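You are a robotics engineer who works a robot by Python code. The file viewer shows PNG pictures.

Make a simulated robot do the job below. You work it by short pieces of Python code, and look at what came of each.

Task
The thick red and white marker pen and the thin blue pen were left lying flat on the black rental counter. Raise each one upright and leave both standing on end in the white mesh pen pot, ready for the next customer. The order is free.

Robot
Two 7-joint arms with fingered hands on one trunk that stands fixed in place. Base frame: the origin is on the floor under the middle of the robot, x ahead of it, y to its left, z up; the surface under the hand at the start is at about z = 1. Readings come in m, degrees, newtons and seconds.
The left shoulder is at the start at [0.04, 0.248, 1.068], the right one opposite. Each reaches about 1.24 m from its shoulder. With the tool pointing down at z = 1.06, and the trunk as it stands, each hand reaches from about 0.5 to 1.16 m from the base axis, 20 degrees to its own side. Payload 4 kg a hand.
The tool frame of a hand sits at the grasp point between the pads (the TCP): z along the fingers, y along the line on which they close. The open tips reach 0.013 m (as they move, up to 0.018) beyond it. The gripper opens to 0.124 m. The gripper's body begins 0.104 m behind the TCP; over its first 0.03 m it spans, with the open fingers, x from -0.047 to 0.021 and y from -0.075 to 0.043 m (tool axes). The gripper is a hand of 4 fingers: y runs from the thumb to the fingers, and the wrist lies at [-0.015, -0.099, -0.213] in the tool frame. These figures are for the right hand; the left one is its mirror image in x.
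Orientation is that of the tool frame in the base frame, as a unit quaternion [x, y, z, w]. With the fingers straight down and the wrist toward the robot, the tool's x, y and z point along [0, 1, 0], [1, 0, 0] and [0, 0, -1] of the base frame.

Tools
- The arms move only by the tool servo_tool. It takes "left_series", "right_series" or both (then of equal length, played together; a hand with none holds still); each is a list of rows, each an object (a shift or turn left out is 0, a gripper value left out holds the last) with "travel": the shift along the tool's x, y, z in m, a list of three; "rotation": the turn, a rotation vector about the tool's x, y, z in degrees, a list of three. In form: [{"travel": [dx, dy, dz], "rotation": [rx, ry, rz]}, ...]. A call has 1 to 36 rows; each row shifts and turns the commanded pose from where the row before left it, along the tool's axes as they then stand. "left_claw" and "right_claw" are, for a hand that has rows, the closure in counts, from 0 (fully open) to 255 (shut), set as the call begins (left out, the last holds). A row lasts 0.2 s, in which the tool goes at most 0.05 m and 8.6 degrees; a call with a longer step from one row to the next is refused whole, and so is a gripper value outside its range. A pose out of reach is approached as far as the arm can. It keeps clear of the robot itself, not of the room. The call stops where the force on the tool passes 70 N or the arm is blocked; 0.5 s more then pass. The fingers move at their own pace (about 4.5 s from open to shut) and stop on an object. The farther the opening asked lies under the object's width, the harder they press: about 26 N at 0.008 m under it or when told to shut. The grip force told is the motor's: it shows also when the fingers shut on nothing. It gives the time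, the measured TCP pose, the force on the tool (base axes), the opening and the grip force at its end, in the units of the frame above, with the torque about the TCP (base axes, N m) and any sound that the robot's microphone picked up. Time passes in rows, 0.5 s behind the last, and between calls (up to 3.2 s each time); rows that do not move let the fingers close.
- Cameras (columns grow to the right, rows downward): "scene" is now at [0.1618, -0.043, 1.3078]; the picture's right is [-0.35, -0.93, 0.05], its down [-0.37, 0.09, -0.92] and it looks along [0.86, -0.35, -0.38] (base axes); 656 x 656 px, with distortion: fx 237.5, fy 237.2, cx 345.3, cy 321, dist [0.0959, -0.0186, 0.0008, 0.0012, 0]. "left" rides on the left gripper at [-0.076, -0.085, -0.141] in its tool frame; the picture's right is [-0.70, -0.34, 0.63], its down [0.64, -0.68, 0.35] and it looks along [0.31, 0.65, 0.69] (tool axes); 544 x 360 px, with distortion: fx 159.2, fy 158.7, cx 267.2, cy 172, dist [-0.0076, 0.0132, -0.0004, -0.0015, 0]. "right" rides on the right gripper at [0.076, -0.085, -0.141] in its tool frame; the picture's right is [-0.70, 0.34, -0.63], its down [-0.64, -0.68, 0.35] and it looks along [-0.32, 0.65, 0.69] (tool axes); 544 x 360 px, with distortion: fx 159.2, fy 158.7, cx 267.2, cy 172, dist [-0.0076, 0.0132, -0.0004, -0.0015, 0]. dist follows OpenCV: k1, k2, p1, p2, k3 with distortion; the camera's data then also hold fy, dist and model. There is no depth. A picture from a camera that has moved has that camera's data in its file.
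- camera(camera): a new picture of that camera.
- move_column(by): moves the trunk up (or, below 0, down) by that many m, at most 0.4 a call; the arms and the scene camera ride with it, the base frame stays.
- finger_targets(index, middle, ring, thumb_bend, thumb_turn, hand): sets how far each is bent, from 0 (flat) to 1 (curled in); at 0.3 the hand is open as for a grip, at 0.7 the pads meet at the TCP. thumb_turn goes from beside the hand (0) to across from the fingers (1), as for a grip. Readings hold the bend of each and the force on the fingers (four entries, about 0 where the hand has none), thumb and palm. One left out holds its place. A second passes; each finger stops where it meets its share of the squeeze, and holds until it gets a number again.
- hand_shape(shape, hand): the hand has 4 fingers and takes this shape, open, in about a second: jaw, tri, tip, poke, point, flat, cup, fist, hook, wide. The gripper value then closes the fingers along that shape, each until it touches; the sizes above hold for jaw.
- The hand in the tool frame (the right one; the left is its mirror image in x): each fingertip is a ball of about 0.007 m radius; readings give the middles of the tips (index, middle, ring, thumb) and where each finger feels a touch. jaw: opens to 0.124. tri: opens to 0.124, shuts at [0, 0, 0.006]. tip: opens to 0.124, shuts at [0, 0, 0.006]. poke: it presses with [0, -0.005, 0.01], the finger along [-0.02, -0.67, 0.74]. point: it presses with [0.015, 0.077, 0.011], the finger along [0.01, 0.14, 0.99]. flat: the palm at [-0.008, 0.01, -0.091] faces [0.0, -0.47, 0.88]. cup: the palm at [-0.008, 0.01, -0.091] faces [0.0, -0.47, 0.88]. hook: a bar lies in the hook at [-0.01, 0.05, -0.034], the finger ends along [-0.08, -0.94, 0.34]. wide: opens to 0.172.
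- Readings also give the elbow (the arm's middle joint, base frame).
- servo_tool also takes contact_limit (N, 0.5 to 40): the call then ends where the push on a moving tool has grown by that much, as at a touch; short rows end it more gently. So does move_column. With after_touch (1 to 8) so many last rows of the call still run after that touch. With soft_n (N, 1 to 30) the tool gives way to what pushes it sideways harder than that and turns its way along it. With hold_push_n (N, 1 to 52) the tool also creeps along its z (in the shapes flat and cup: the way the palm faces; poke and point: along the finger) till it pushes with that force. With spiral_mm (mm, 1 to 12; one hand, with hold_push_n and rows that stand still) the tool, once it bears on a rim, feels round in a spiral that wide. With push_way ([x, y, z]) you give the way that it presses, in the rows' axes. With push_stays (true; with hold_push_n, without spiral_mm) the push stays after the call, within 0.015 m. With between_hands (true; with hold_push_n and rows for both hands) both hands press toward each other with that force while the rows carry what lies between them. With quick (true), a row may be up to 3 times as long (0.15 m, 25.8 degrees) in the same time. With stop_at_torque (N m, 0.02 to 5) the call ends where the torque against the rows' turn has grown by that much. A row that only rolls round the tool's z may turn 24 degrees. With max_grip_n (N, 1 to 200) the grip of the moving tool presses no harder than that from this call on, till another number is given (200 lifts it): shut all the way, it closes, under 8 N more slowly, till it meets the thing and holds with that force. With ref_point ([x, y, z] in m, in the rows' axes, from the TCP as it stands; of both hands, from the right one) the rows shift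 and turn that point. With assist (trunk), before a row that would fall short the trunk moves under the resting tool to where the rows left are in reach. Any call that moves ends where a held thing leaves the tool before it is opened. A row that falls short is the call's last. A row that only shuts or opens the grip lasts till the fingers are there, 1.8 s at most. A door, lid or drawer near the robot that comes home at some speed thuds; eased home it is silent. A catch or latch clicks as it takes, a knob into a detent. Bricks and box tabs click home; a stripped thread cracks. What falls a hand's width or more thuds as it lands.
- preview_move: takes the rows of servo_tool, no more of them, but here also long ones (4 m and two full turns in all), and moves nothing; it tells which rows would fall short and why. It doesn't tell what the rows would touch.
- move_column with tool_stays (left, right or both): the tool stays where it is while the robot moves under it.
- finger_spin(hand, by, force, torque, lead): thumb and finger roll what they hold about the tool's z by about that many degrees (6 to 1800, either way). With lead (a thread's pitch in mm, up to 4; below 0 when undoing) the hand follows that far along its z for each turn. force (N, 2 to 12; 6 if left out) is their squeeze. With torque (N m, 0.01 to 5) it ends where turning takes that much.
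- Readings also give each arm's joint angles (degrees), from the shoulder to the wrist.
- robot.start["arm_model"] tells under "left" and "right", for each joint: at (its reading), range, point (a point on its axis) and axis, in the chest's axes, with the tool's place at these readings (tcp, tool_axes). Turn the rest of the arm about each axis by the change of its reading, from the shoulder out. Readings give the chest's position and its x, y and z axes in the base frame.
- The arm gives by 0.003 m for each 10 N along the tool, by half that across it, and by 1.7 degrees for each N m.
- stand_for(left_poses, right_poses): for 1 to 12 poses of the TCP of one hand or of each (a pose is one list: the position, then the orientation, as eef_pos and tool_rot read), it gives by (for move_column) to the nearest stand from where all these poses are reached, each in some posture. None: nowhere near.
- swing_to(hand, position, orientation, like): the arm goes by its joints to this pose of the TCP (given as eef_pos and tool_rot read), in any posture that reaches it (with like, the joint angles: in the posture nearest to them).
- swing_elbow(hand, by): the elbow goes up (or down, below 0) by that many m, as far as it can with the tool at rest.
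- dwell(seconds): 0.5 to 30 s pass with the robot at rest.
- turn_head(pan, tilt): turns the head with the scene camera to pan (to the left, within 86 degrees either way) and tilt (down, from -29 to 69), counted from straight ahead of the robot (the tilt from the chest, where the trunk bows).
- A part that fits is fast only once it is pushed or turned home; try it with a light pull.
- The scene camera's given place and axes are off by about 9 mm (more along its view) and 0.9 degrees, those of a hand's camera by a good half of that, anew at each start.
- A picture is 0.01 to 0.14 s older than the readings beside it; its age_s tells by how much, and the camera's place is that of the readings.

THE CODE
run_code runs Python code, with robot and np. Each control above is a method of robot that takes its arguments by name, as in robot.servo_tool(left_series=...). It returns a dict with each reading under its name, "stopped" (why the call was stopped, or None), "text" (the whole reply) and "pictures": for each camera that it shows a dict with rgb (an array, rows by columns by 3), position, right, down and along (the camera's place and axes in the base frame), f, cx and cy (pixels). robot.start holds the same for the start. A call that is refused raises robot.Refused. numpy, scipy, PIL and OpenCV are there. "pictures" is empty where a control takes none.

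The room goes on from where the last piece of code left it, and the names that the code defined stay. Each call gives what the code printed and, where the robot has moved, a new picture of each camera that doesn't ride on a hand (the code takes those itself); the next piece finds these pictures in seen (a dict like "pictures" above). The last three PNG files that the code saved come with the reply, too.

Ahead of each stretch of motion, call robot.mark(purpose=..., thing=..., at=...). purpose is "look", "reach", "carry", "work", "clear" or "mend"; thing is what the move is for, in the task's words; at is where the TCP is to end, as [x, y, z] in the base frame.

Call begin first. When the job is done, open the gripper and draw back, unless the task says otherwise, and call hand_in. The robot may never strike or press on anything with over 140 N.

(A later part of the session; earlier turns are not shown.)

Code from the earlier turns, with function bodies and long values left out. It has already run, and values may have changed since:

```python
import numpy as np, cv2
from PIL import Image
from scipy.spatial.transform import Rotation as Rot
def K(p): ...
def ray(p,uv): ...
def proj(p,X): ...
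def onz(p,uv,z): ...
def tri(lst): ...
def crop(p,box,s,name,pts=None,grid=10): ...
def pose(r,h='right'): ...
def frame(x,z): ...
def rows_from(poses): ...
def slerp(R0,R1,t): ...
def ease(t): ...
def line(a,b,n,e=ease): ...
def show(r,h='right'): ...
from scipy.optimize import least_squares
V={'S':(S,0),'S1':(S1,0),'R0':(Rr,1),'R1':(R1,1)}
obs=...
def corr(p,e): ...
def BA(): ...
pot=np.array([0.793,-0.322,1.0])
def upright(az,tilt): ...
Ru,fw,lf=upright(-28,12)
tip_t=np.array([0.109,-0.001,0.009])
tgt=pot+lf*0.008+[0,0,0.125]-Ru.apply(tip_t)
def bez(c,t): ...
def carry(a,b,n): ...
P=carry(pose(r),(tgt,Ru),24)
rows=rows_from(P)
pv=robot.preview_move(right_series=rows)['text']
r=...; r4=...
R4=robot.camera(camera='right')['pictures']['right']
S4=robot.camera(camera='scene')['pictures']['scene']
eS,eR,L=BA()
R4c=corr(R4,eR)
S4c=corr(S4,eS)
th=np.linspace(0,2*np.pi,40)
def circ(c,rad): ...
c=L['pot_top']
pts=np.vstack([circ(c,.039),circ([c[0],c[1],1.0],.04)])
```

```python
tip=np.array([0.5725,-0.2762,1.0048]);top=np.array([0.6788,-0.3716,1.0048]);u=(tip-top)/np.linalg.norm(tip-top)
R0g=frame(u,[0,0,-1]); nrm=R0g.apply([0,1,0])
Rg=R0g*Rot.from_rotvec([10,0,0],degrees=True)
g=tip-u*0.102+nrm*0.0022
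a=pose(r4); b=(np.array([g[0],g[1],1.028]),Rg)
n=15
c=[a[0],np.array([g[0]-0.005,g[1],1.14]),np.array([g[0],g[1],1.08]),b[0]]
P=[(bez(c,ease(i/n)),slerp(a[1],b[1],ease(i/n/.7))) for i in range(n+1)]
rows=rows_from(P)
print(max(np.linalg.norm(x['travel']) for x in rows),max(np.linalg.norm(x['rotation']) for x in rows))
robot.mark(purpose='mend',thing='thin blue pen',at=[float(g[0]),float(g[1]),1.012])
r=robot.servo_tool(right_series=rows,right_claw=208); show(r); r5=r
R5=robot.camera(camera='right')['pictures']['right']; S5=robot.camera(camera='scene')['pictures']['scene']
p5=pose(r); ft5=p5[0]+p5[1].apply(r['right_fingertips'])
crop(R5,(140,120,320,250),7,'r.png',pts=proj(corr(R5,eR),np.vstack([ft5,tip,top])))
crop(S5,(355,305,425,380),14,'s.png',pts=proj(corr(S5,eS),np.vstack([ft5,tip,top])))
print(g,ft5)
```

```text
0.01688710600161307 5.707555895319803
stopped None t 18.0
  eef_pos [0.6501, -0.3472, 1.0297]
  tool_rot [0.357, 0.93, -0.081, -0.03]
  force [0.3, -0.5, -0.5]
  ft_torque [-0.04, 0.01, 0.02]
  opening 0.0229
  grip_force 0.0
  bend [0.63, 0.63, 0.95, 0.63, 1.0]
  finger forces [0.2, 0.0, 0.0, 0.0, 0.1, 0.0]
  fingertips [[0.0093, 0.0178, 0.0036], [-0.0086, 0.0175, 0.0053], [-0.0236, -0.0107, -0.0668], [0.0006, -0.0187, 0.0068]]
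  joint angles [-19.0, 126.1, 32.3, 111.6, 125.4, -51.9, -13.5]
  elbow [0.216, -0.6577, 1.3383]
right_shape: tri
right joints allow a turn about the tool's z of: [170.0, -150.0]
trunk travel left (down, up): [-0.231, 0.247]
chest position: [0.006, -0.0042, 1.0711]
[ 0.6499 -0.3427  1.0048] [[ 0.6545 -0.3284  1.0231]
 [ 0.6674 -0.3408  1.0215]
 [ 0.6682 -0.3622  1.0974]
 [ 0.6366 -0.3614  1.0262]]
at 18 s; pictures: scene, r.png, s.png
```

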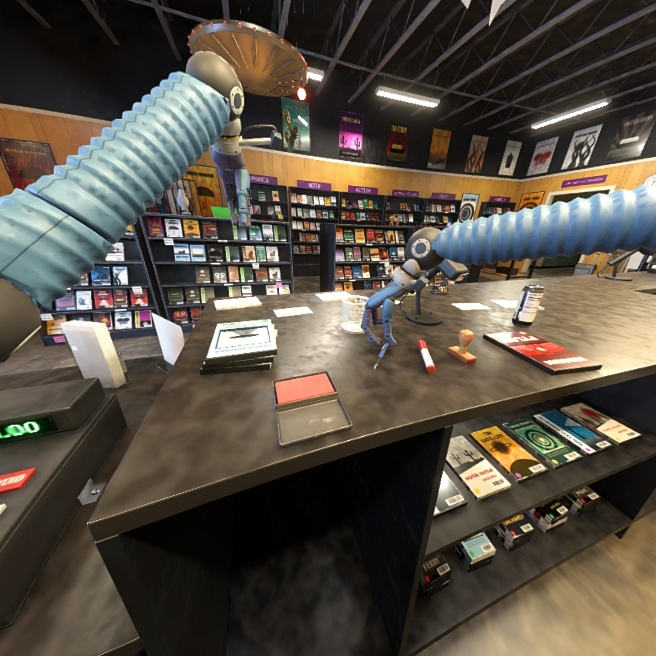

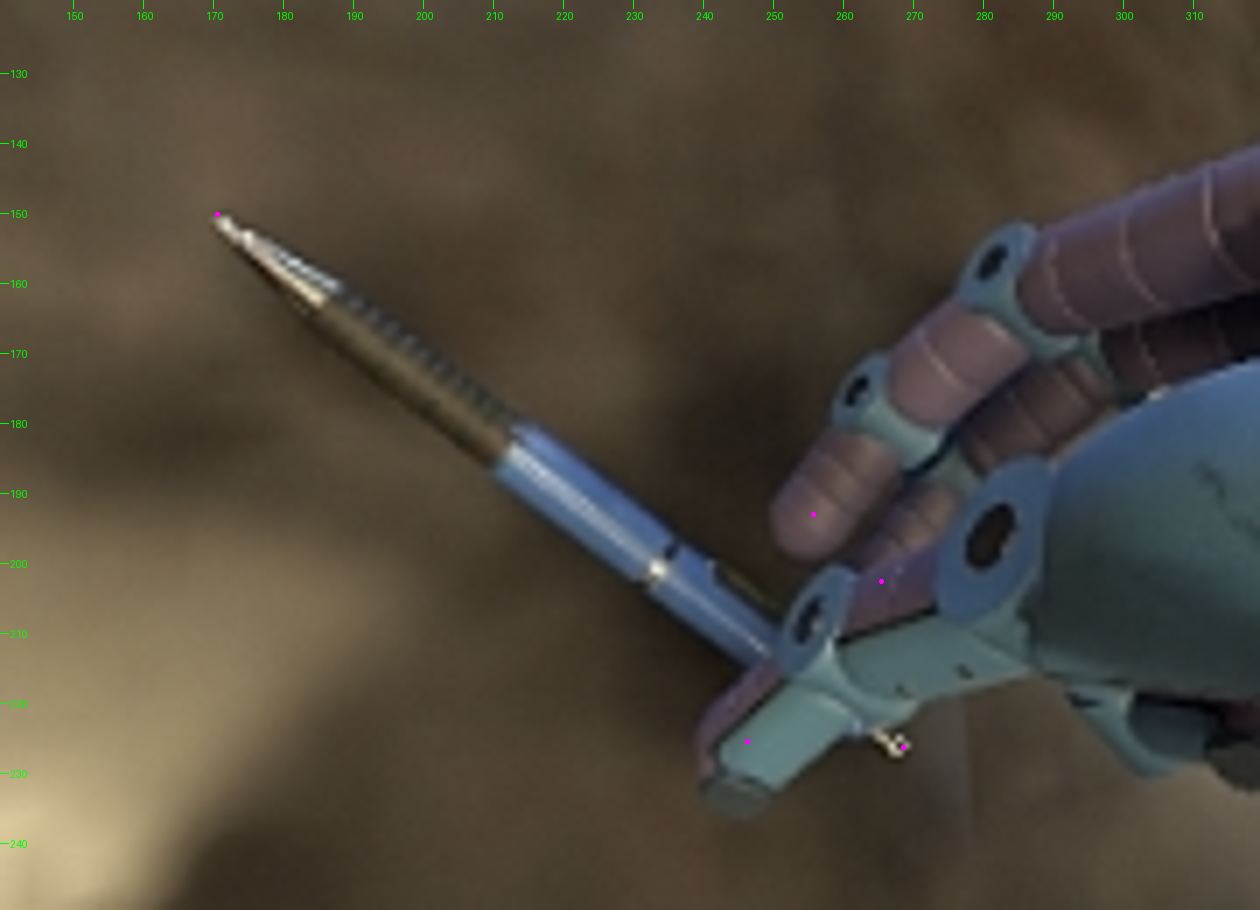

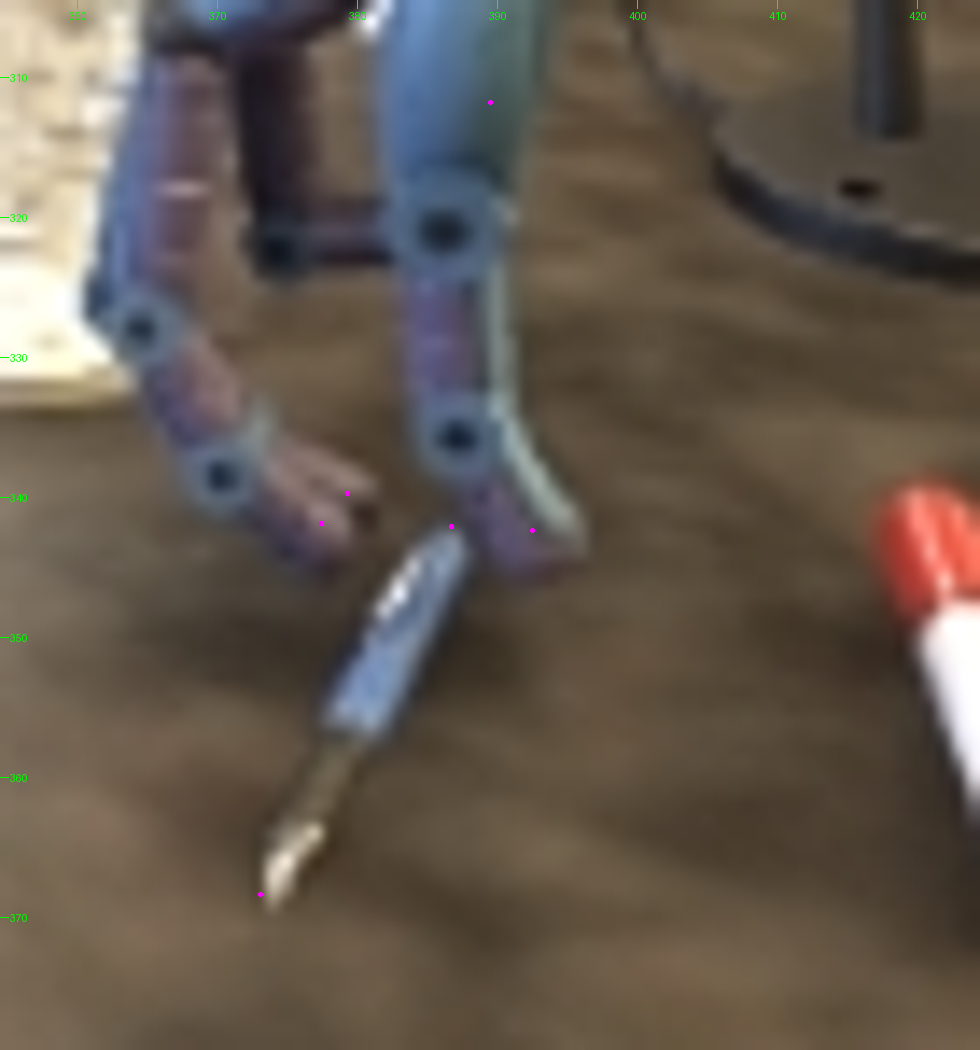

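```python
a=pose(r5); b=(a[0]+nrm*0.003+[0,0,1.0145-a[0][2]],a[1])
c=[a[0],a[0]+nrm*0.003+[0,0,-0.004],b[0]]
P=[(bez(c,ease(i/4)),a[1]) for i in range(5)]
r=robot.servo_tool(right_series=rows_from(P)); show(r)
R6=robot.camera(camera='right')['pictures']['right']
dz=1.0088-r['right_eef_pos'][2]
P=[(b[0]+[0,0,dz*t],a[1]) for t in (0,.3,.6,.85,1,1,1,1)]
r=robot.servo_tool(right_series=rows_from(P),right_claw=255,max_grip_n=8); show(r); r6=r
R7=robot.camera(camera='right')['pictures']['right']
crop(R6,(140,120,320,250),6,'r0.png')
crop(R7,(140,120,320,250),6,'r.png')
crop(robot.camera(camera='scene')['pictures']['scene'],(355,305,425,380),14,'s.png')
```

```text
stopped None t 19.1
  eef_pos [0.6545, -0.3414, 1.0151]
  tool_rot [0.357, 0.93, -0.08, -0.028]
  force [1.2, 1.5, 5.4]
  ft_torque [0.06, -0.09, 0.01]
  opening 0.0229
  grip_force 0.0
  bend [0.64, 0.63, 0.95, 0.63, 1.0]
  finger forces [4.8, 0.1, 0.0, 0.0, 0.1, 0.0]
  fingertips [[0.0078, 0.017, 0.0035], [-0.0086, 0.0175, 0.0053], [-0.0236, -0.0107, -0.0668], [0.0006, -0.0187, 0.0068]]
  joint angles [-20.2, 126.4, 32.1, 111.9, 124.6, -50.2, -13.2]
  elbow [0.2212, -0.6557, 1.3406]
right_shape: tri
right_touch: [[0.004, 0.0173, 0.0118], -, -, -]
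right joints allow a turn about the tool's z of: [170.0, -160.0]
trunk travel left (down, up): [-0.231, 0.247]
chest position: [0.0057, -0.004, 1.0712]
stopped None t 20.7
  eef_pos [0.6535, -0.3391, 1.0111]
  tool_rot [0.358, 0.93, -0.079, -0.029]
  force [0.8, 2.4, 12.8]
  ft_torque [0.07, 0.0, 0.01]
  opening 0.0091
  grip_force 4.7
  bend [0.7, 0.69, 0.98, 0.67, 1.0]
  finger forces [7.9, 4.6, 0.0, 0.1, 4.9, 0.1]
  fingertips [[0.0077, 0.0083, 0.0031], [-0.0087, 0.0087, 0.0038], [-0.0239, -0.0092, -0.0721], [0.0006, -0.0134, 0.0069]]
  joint angles [-20.5, 126.4, 32.2, 112.0, 124.6, -50.1, -13.2]
  elbow [0.2231, -0.6531, 1.3339]
right_mean force: [1.57, 2.44, 12.57]
right_shape: tri
right_touch: [[0.005, 0.007, 0.0099], [-0.0094, 0.0061, 0.0077], -, [-0.0003, -0.006, 0.006]]
right joints allow a turn about the tool's z of: [170.0, -160.0]
trunk travel left (down, up): [-0.231, 0.247]
chest position: [0.0061, -0.0025, 1.0724]
at 21 s; pictures: scene, r0.png, r.png, s.png
```

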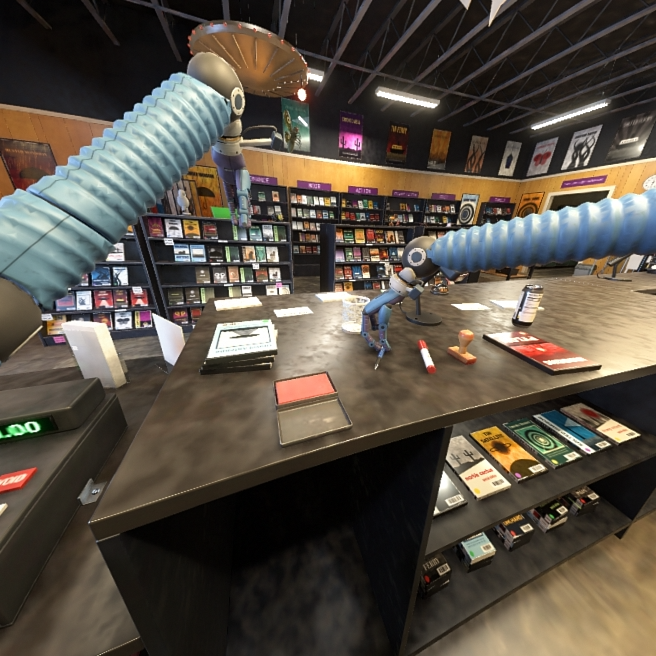

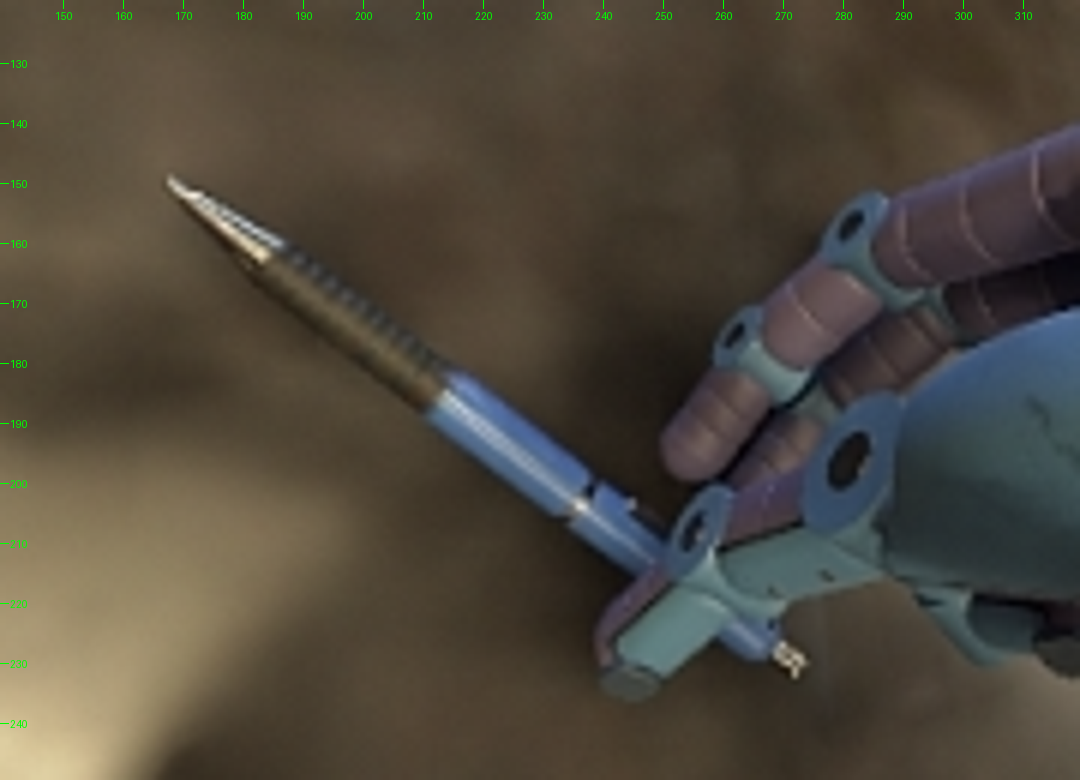

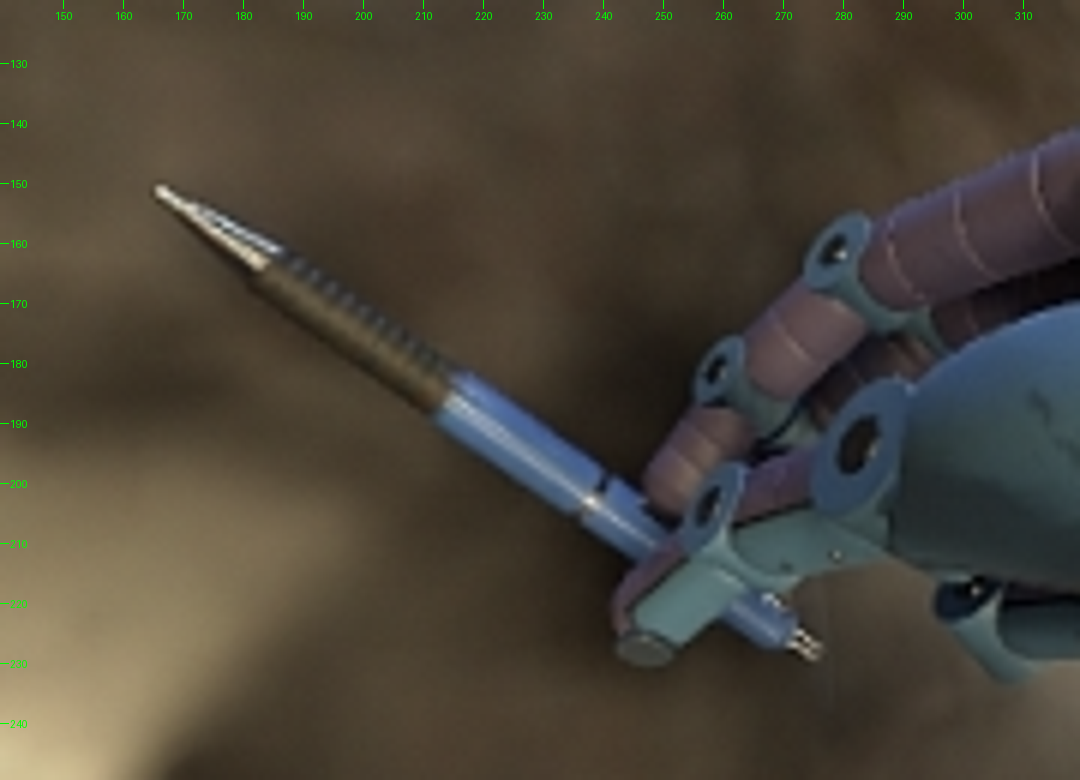

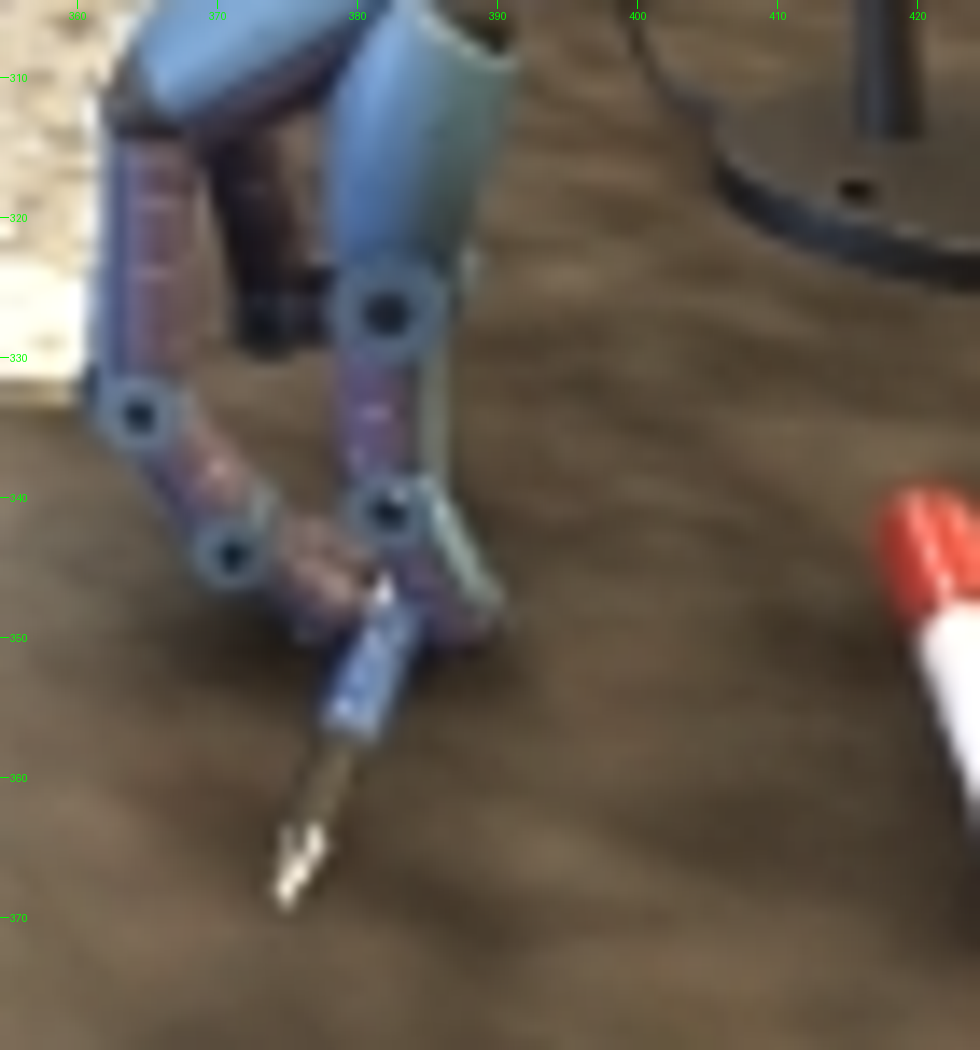

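```python
a=pose(r6)
robot.mark(purpose='carry',thing='thin blue pen',at=[0.81,-0.325,1.118])
P=[(a[0]+[0,0,z],a[1]) for z in (0,.001,.002,.003,.0045,.007,.011,.015,.018)]
r=robot.servo_tool(right_series=rows_from(P)); show(r); r7=r
R8=robot.camera(camera='right')['pictures']['right']
crop(R8,(140,120,320,250),6,'r.png')
crop(robot.camera(camera='scene')['pictures']['scene'],(355,305,425,380),14,'s.png')
```

```text
stopped None t 22.8
  eef_pos [0.6524, -0.341, 1.0236]
  tool_rot [0.357, 0.93, -0.081, -0.031]
  force [0.0, -0.2, 0.4]
  ft_torque [0.0, 0.03, 0.01]
  opening 0.0058
  grip_force 8.1
  bend [0.69, 0.69, 1.0, 0.68, 1.0]
  finger forces [3.2, 3.3, 0.0, 0.1, 6.2, 0.1]
  fingertips [[0.0084, 0.0088, 0.004], [-0.0087, 0.0099, 0.005], [-0.0243, -0.0071, -0.0793], [0.0003, -0.0116, 0.0065]]
  joint angles [-19.5, 126.8, 32.0, 111.7, 125.7, -51.0, -13.5]
  elbow [0.2194, -0.6521, 1.3437]
right_shape: tri
right_touch: [[0.0086, 0.0044, 0.0046], [-0.0096, 0.004, 0.0063], -, [-0.0003, -0.0046, 0.007]]
right joints allow a turn about the tool's z of: [170.0, -150.0]
trunk travel left (down, up): [-0.231, 0.247]
chest position: [0.0075, -0.004, 1.0725]
at 23 s; pictures: scene, r.png, s.png
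```

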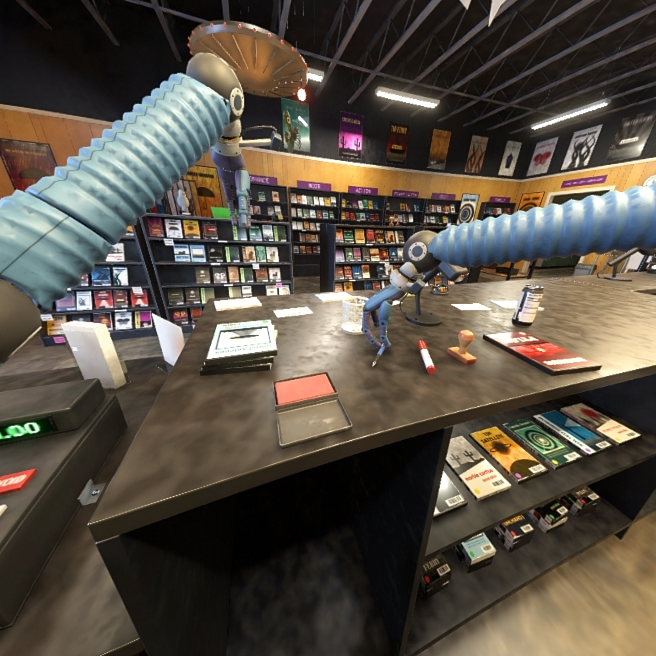

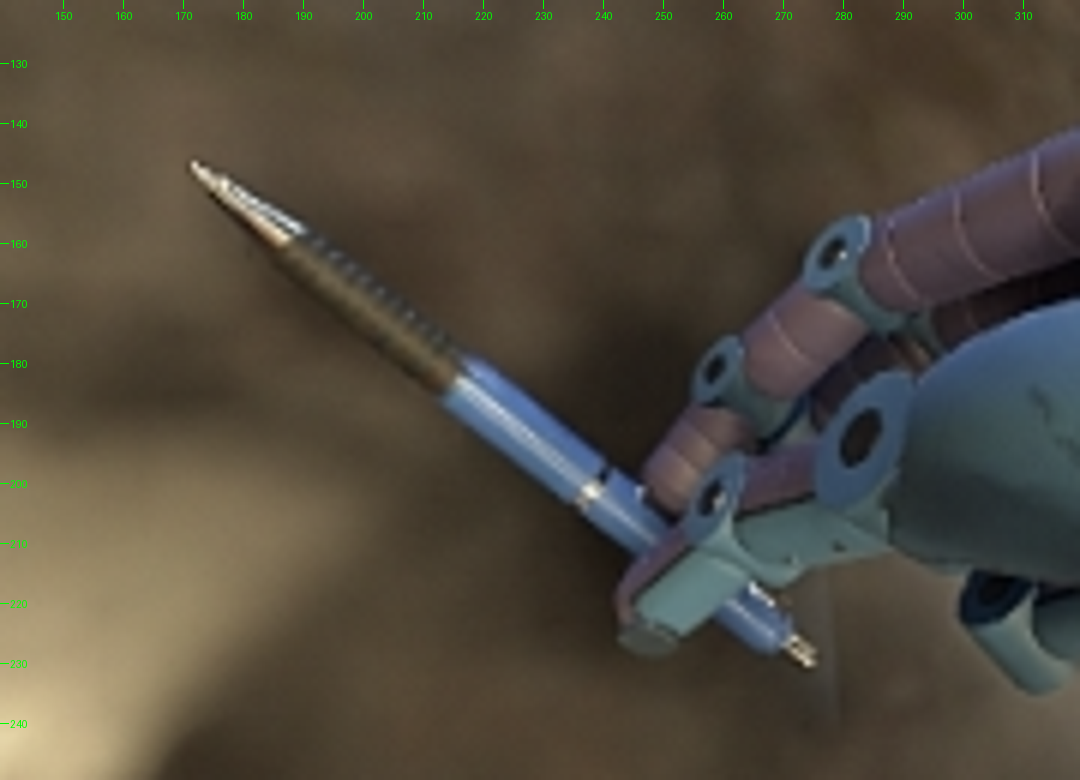

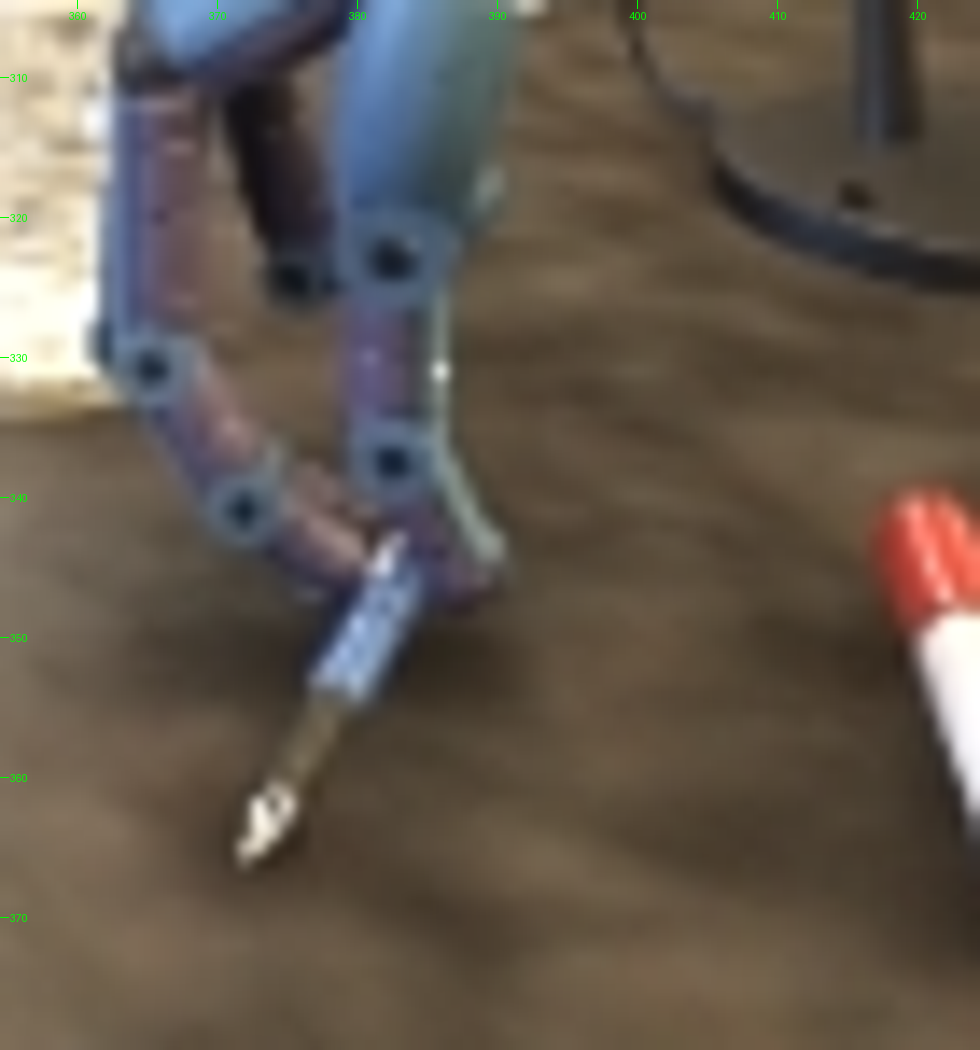

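```python
R9=robot.camera(camera='right')['pictures']['right']; S9=robot.camera(camera='scene')['pictures']['scene']
crop(R9,(140,120,320,250),6,'r.png')
p7=pose(r7)
for n,a_,b_ in [('tip',(171.6,146.6),(371.7,366)),('blue0',(216,182),(378.9,354.3))]:
    X,e=tri([(corr(R9,eR),a_),(corr(S9,eS),b_)]); print(n,X,e,p7[1].inv().apply(X-p7[0]))
def shift(A,B,box):
    f=lambda p:cv2.cvtColor(p['rgb'],cv2.COLOR_RGB2GRAY)[box[1]:box[3],box[0]:box[2]].astype(np.float32)
    return cv2.findTransformECC(f(A),f(B),np.eye(2,3,dtype=np.float32),cv2.MOTION_TRANSLATION)[1][:,2]
print(shift(R8,R9,(165,140,200,168)),shift(R8,R9,(262,218,282,236)))
```

```text
tip [ 0.5728 -0.2722  1.013 ] [0.0001390284970106215, 0.0001390284970106882] [ 0.1052 -0.0002  0.0108]
blue0 [ 0.6105 -0.3091  1.0162] [0.0008883854675571595, 0.0008883854675571367] [ 0.0525 -0.0029  0.008 ]
[-0.0054 -0.001 ] [0.0247 0.0232]
at 23 s; pictures: r.png
```

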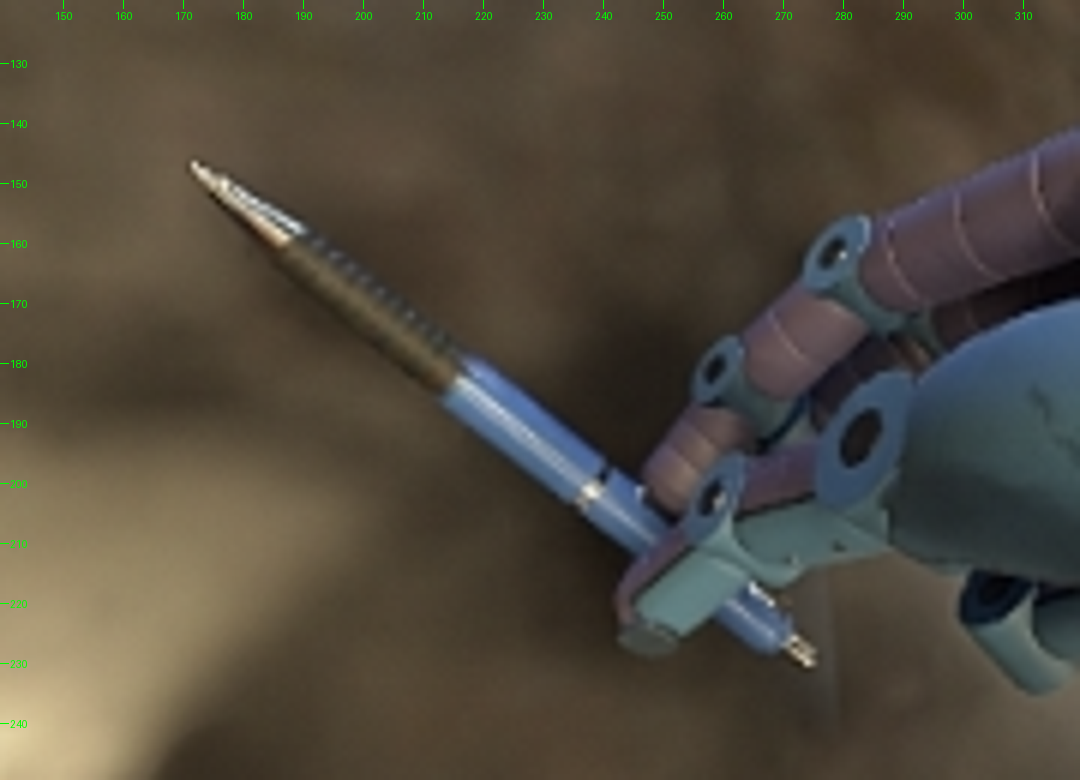

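```python
r=robot.dwell(seconds=1.2); show(r); r8=r
R10=robot.camera(camera='right')['pictures']['right']
print(shift(R8,R10,(165,140,200,168)),shift(R8,R10,(262,218,282,236)),shift(R8,R10,(225,190,245,210)))
```

```text
stopped None t 24.0
  eef_pos [0.6522, -0.3411, 1.0235]
  tool_rot [0.357, 0.93, -0.081, -0.031]
  force [-0.1, -0.2, 0.3]
  ft_torque [-0.07, -0.01, 0.0]
  opening 0.0058
  grip_force 7.5
  bend [0.69, 0.69, 1.0, 0.68, 1.0]
  finger forces [3.1, 3.4, 0.1, 0.1, 6.2, 0.0]
  fingertips [[0.0084, 0.0088, 0.004], [-0.0087, 0.0099, 0.005], [-0.0244, -0.006, -0.0785], [0.0003, -0.0116, 0.0065]]
  joint angles [-19.5, 126.8, 31.9, 111.7, 125.7, -51.0, -13.5]
  elbow [0.2194, -0.6521, 1.3437]
right_mean force: [-0.04, -0.05, -0.18]
right_shape: tri
right_touch: [[0.0083, 0.0039, 0.0046], [-0.0088, 0.0036, 0.0069], -, [0.0006, -0.005, 0.0073]]
trunk travel left (down, up): [-0.231, 0.247]
chest position: [0.0074, -0.004, 1.0725]
[-0.0788 -0.2802] [0.0513 0.1044] [ 0.0342 -0.0094]
at 24 s; pictures: scene
```

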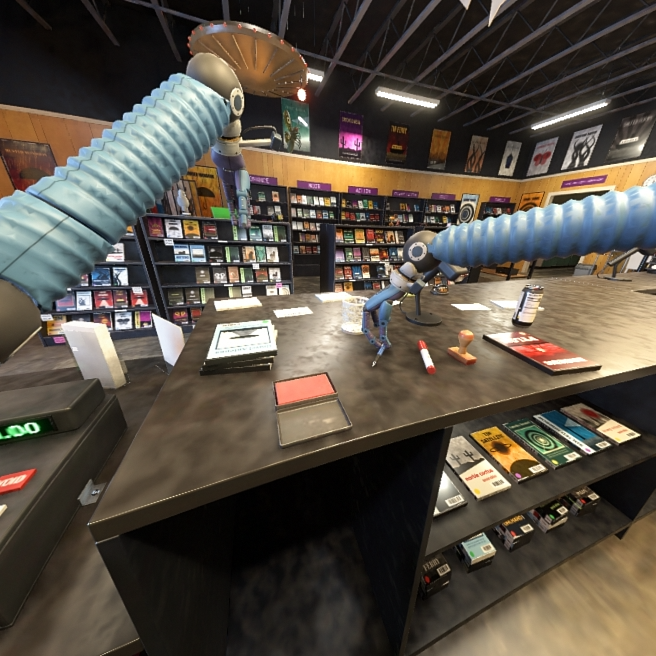

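```python
pot=np.array([0.7955,-0.324,1.0])
Ru,fw,lf=upright(-30,12)
tip_t=np.array([0.105,0.0,0.010])
tgt=pot+lf*0.008+[0,0,0.120]-Ru.apply(tip_t)
def carry(a,b,n):
    c=[a[0],a[0]+[0,0,0.15],np.array([*(a[0][:2]*.55+b[0][:2]*.45),b[0][2]+0.025]),b[0]]
    return [(bez(c,ease(i/n)),slerp(a[1],b[1],ease((i/n-.08)/.84))) for i in range(n+1)]
P=carry(pose(r8),(tgt,Ru),24)
for p,R in P[::2]: print(p,p+R.apply(tip_t),p+R.apply([-.015,-.099,-.213]))
rows=rows_from(P)
pv=robot.preview_move(right_series=rows)['text'];print(pv)
if pv.startswith('every row'):
    robot.mark(purpose='carry',thing='thin blue pen',at=[float(tgt[0]),float(tgt[1]),1.117])
    r=robot.servo_tool(right_series=rows); show(r)
    R11=robot.camera(camera='right')['pictures']['right']; S11=robot.camera(camera='scene')['pictures']['scene']; r11=r
    Image.fromarray(R11['rgb']).resize((1632,1080),Image.LANCZOS).save('r.png')
    crop(S11,(300,200,440,350),8,'s.png')
```

```text
[ 0.6522 -0.3411  1.0235] [ 0.573  -0.2721  1.0136] [ 0.6227 -0.3962  1.2504]
[ 0.6523 -0.3411  1.0323] [ 0.5731 -0.2721  1.0224] [ 0.6228 -0.3962  1.2592]
[ 0.6533 -0.341   1.0556] [ 0.574  -0.2729  1.0415] [ 0.6163 -0.3918  1.2824]
[ 0.6572 -0.3405  1.0883] [ 0.5781 -0.2753  1.0635] [ 0.6006 -0.3806  1.3132]
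[ 0.6656 -0.3396  1.1248] [ 0.5887 -0.2794  1.0849] [ 0.5806 -0.365   1.3428]
[ 0.6794 -0.338   1.16  ] [ 0.6081 -0.2852  1.1029] [ 0.5612 -0.348   1.3633]
[ 0.6985 -0.3358  1.1898] [ 0.6366 -0.2925  1.1162] [ 0.5469 -0.3324  1.3697]
[ 0.7217 -0.3332  1.2115] [ 0.6722 -0.3004  1.1243] [ 0.5408 -0.3204  1.3615]
[ 0.7466 -0.3303  1.2243] [ 0.7108 -0.3077  1.1277] [ 0.5435 -0.3128  1.342 ]
[ 0.7706 -0.3276  1.2292] [ 0.7474 -0.3135  1.1273] [ 0.5533 -0.3091  1.3176]
[ 0.7909 -0.3253  1.2287] [ 0.7769 -0.317   1.1245] [ 0.5661 -0.3077  1.296 ]
[ 0.8048 -0.3237  1.2261] [ 0.7944 -0.3177  1.1214] [ 0.5776 -0.3068  1.2851]
[ 0.8099 -0.3231  1.2248] [ 0.7995 -0.3171  1.12  ] [ 0.5827 -0.3062  1.2837]
every row is in reach
right fingertips at the last pose, as now bent (base frame): [[0.817, -0.317, 1.217], [0.821, -0.319, 1.233], [0.745, -0.292, 1.265], [0.811, -0.336, 1.224]]
stopped None t 28.9
  eef_pos [0.8123, -0.3251, 1.2251]
  tool_rot [0.199, 0.751, -0.162, 0.608]
  force [0.3, 0.6, -0.5]
  ft_torque [-0.02, -0.01, -0.02]
  opening 0.0074
  grip_force 8.2
  bend [0.69, 0.69, 1.0, 0.67, 1.0]
  finger forces [3.0, 3.5, 0.0, 0.1, 6.1, 0.0]
  fingertips [[0.0084, 0.0088, 0.004], [-0.0087, 0.0099, 0.005], [-0.0239, -0.0058, -0.0805], [-0.0017, -0.0103, 0.0072]]
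  joint angles [-18.7, 130.6, 38.6, 117.3, 33.7, -38.0, 14.7]
  elbow [0.2259, -0.6262, 1.3716]
right_shape: tri
right_touch: [[0.0082, 0.0042, 0.0071], [-0.0089, 0.0044, 0.0073], -, [0.0002, -0.0052, 0.007]]
right joints allow a turn about the tool's z of: [120.0, -160.0]
trunk travel left (down, up): [-0.231, 0.247]
chest position: [0.0077, -0.0034, 1.0719]
at 29 s; pictures: scene, r.png, s.png
```

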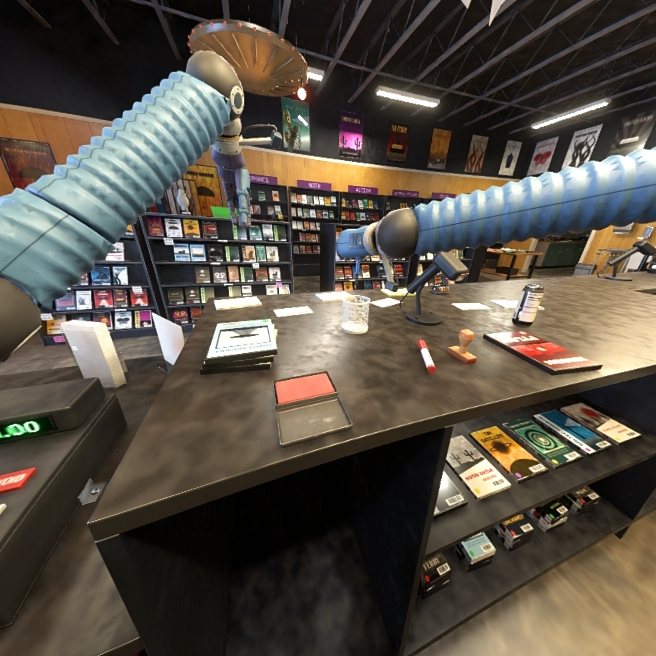

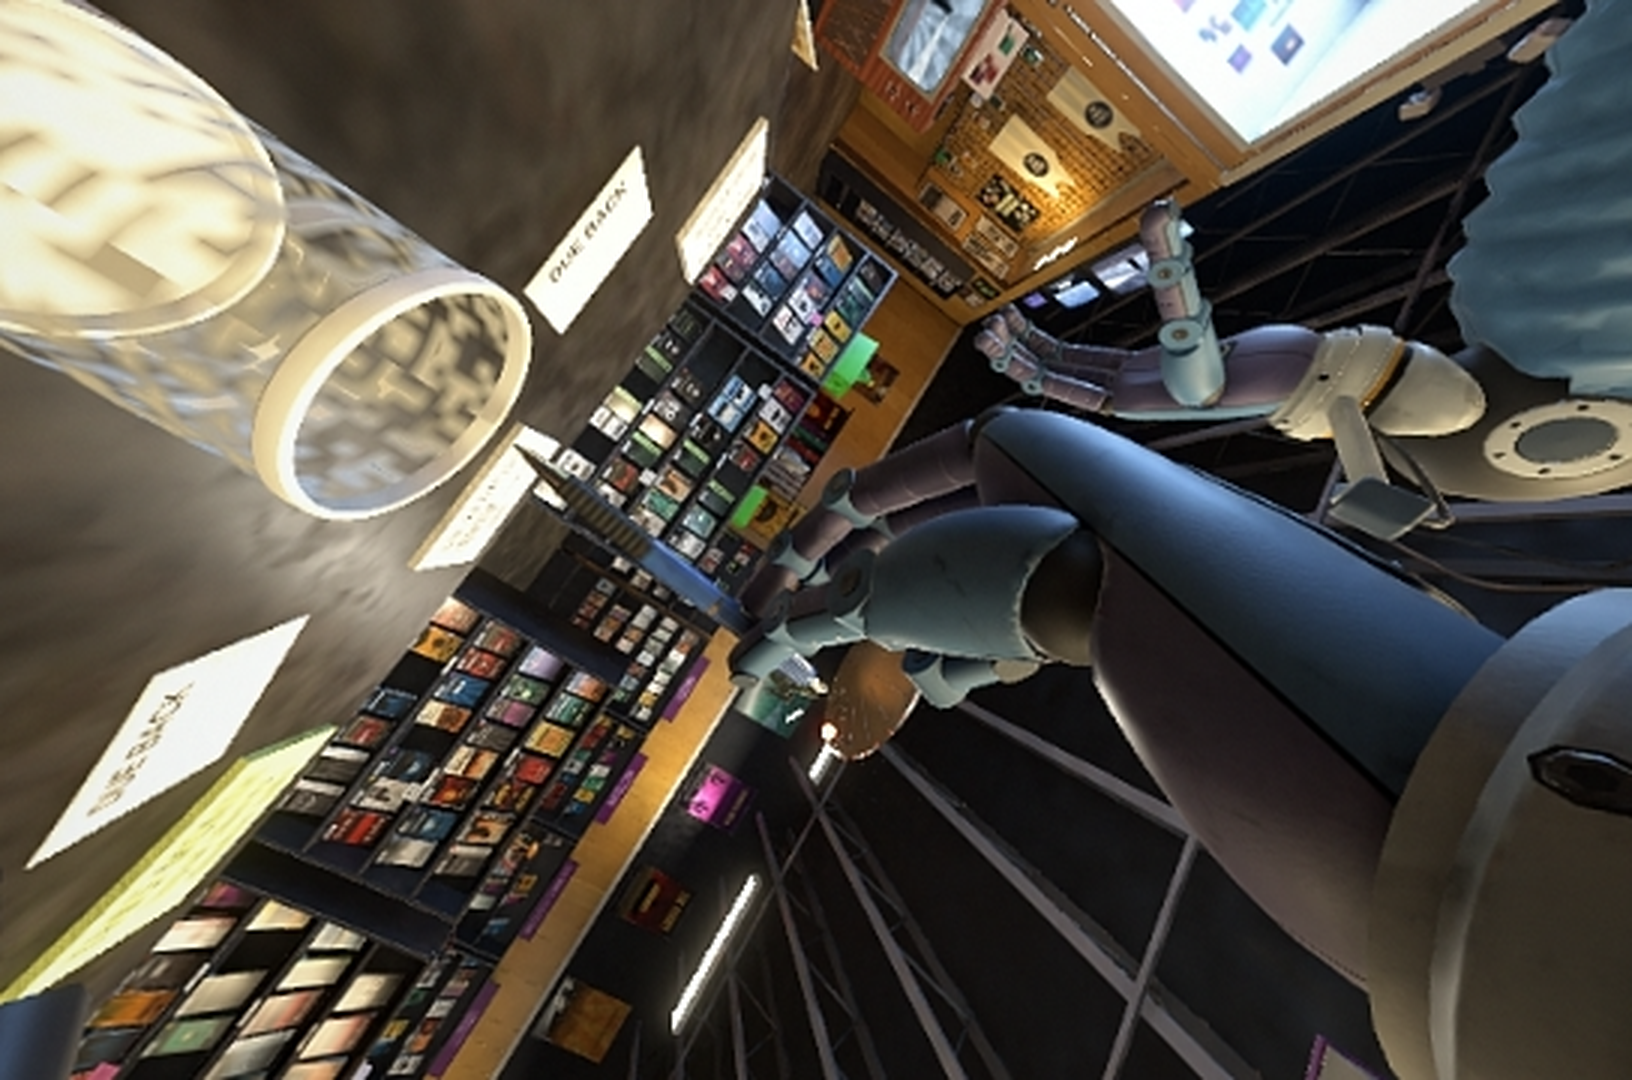

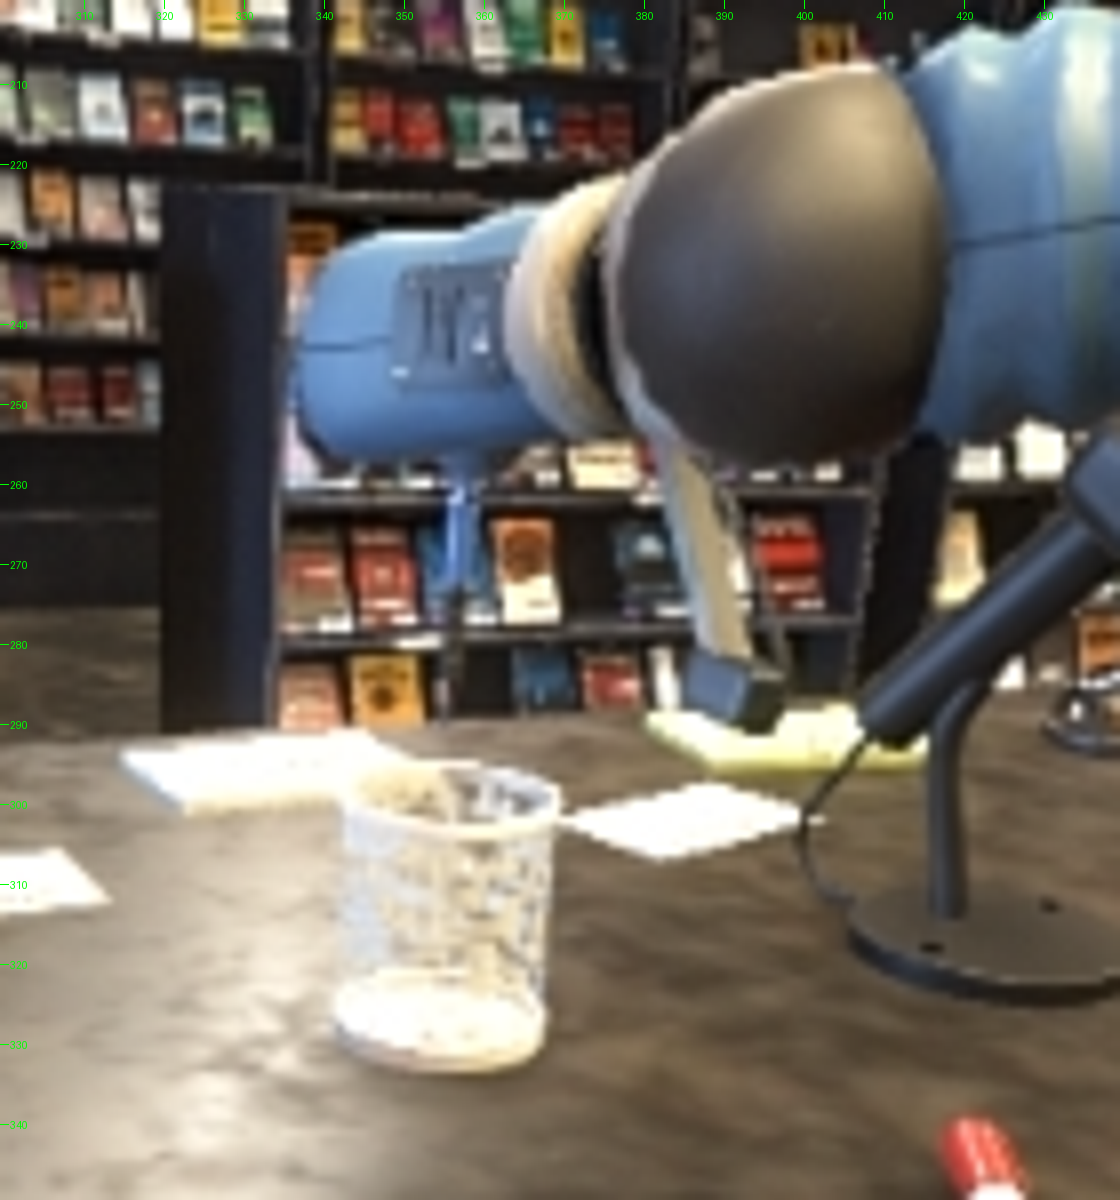

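```python
Rc=corr(R11,eR)
pts=np.vstack([circ([pot[0],pot[1],1.097],.037),circ([pot[0],pot[1],1.097],.041),circ([pot[0],pot[1],1.003],.037)])
p11=pose(r11)
crop(R11,(0,0,200,190),6,'r.png',pts=proj(Rc,np.vstack([pts,p11[0]+p11[1].apply(tip_t)])))
```

```text
at 29 s; pictures: r.png
```

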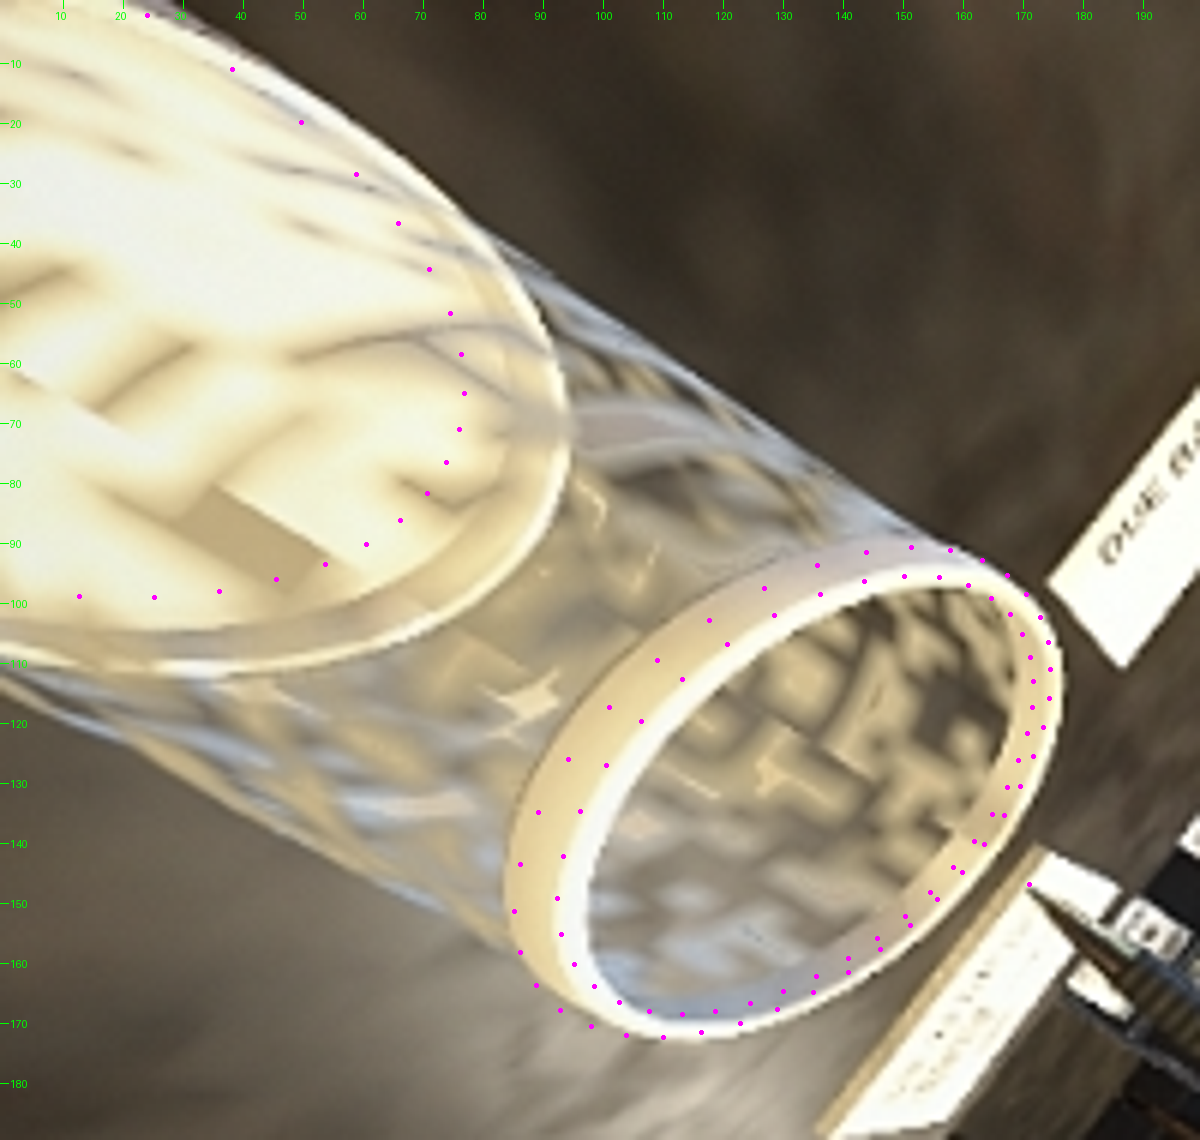

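```python
E=[(97,150),(101,133),(110,120),(125,106),(140,99.5),(157,97.3),(167,101.5),(173.8,112),(172,126),(163.5,141),(150,156),(135,165),(118,169.5),(104,167.5),(98.5,160)]
F=[(12,104.5),(35,104.5),(55,101.5),(72,93),(82,80),(84,65)]
for rad in (.036,.037,.038):
    s=least_squares(lambda x:[np.linalg.norm(onz(Rc,e,x[2])[:2]-x[:2])-rad for e in E],[.795,-.324,1.097])
    s2=least_squares(lambda z:[np.linalg.norm(onz(Rc,e,z[0])[:2]-s.x[:2])-rad for e in F],[1.004])
    print(rad,s.x,np.abs(s.fun).max(),s2.x)
print(p11[0]+p11[1].apply(tip_t))
```

```text
0.036 [ 0.7901 -0.3237  1.102 ] 0.0012128248047703905 [1.0154]
0.037 [ 0.7944 -0.3238  1.0997] 0.001246514386251625 [1.0108]
0.038 [ 0.7986 -0.3239  1.0975] 0.001280203966036432 [1.0061]
[ 0.8018 -0.3193  1.1203]
at 29 s; pictures: none, as the robot has not moved
```

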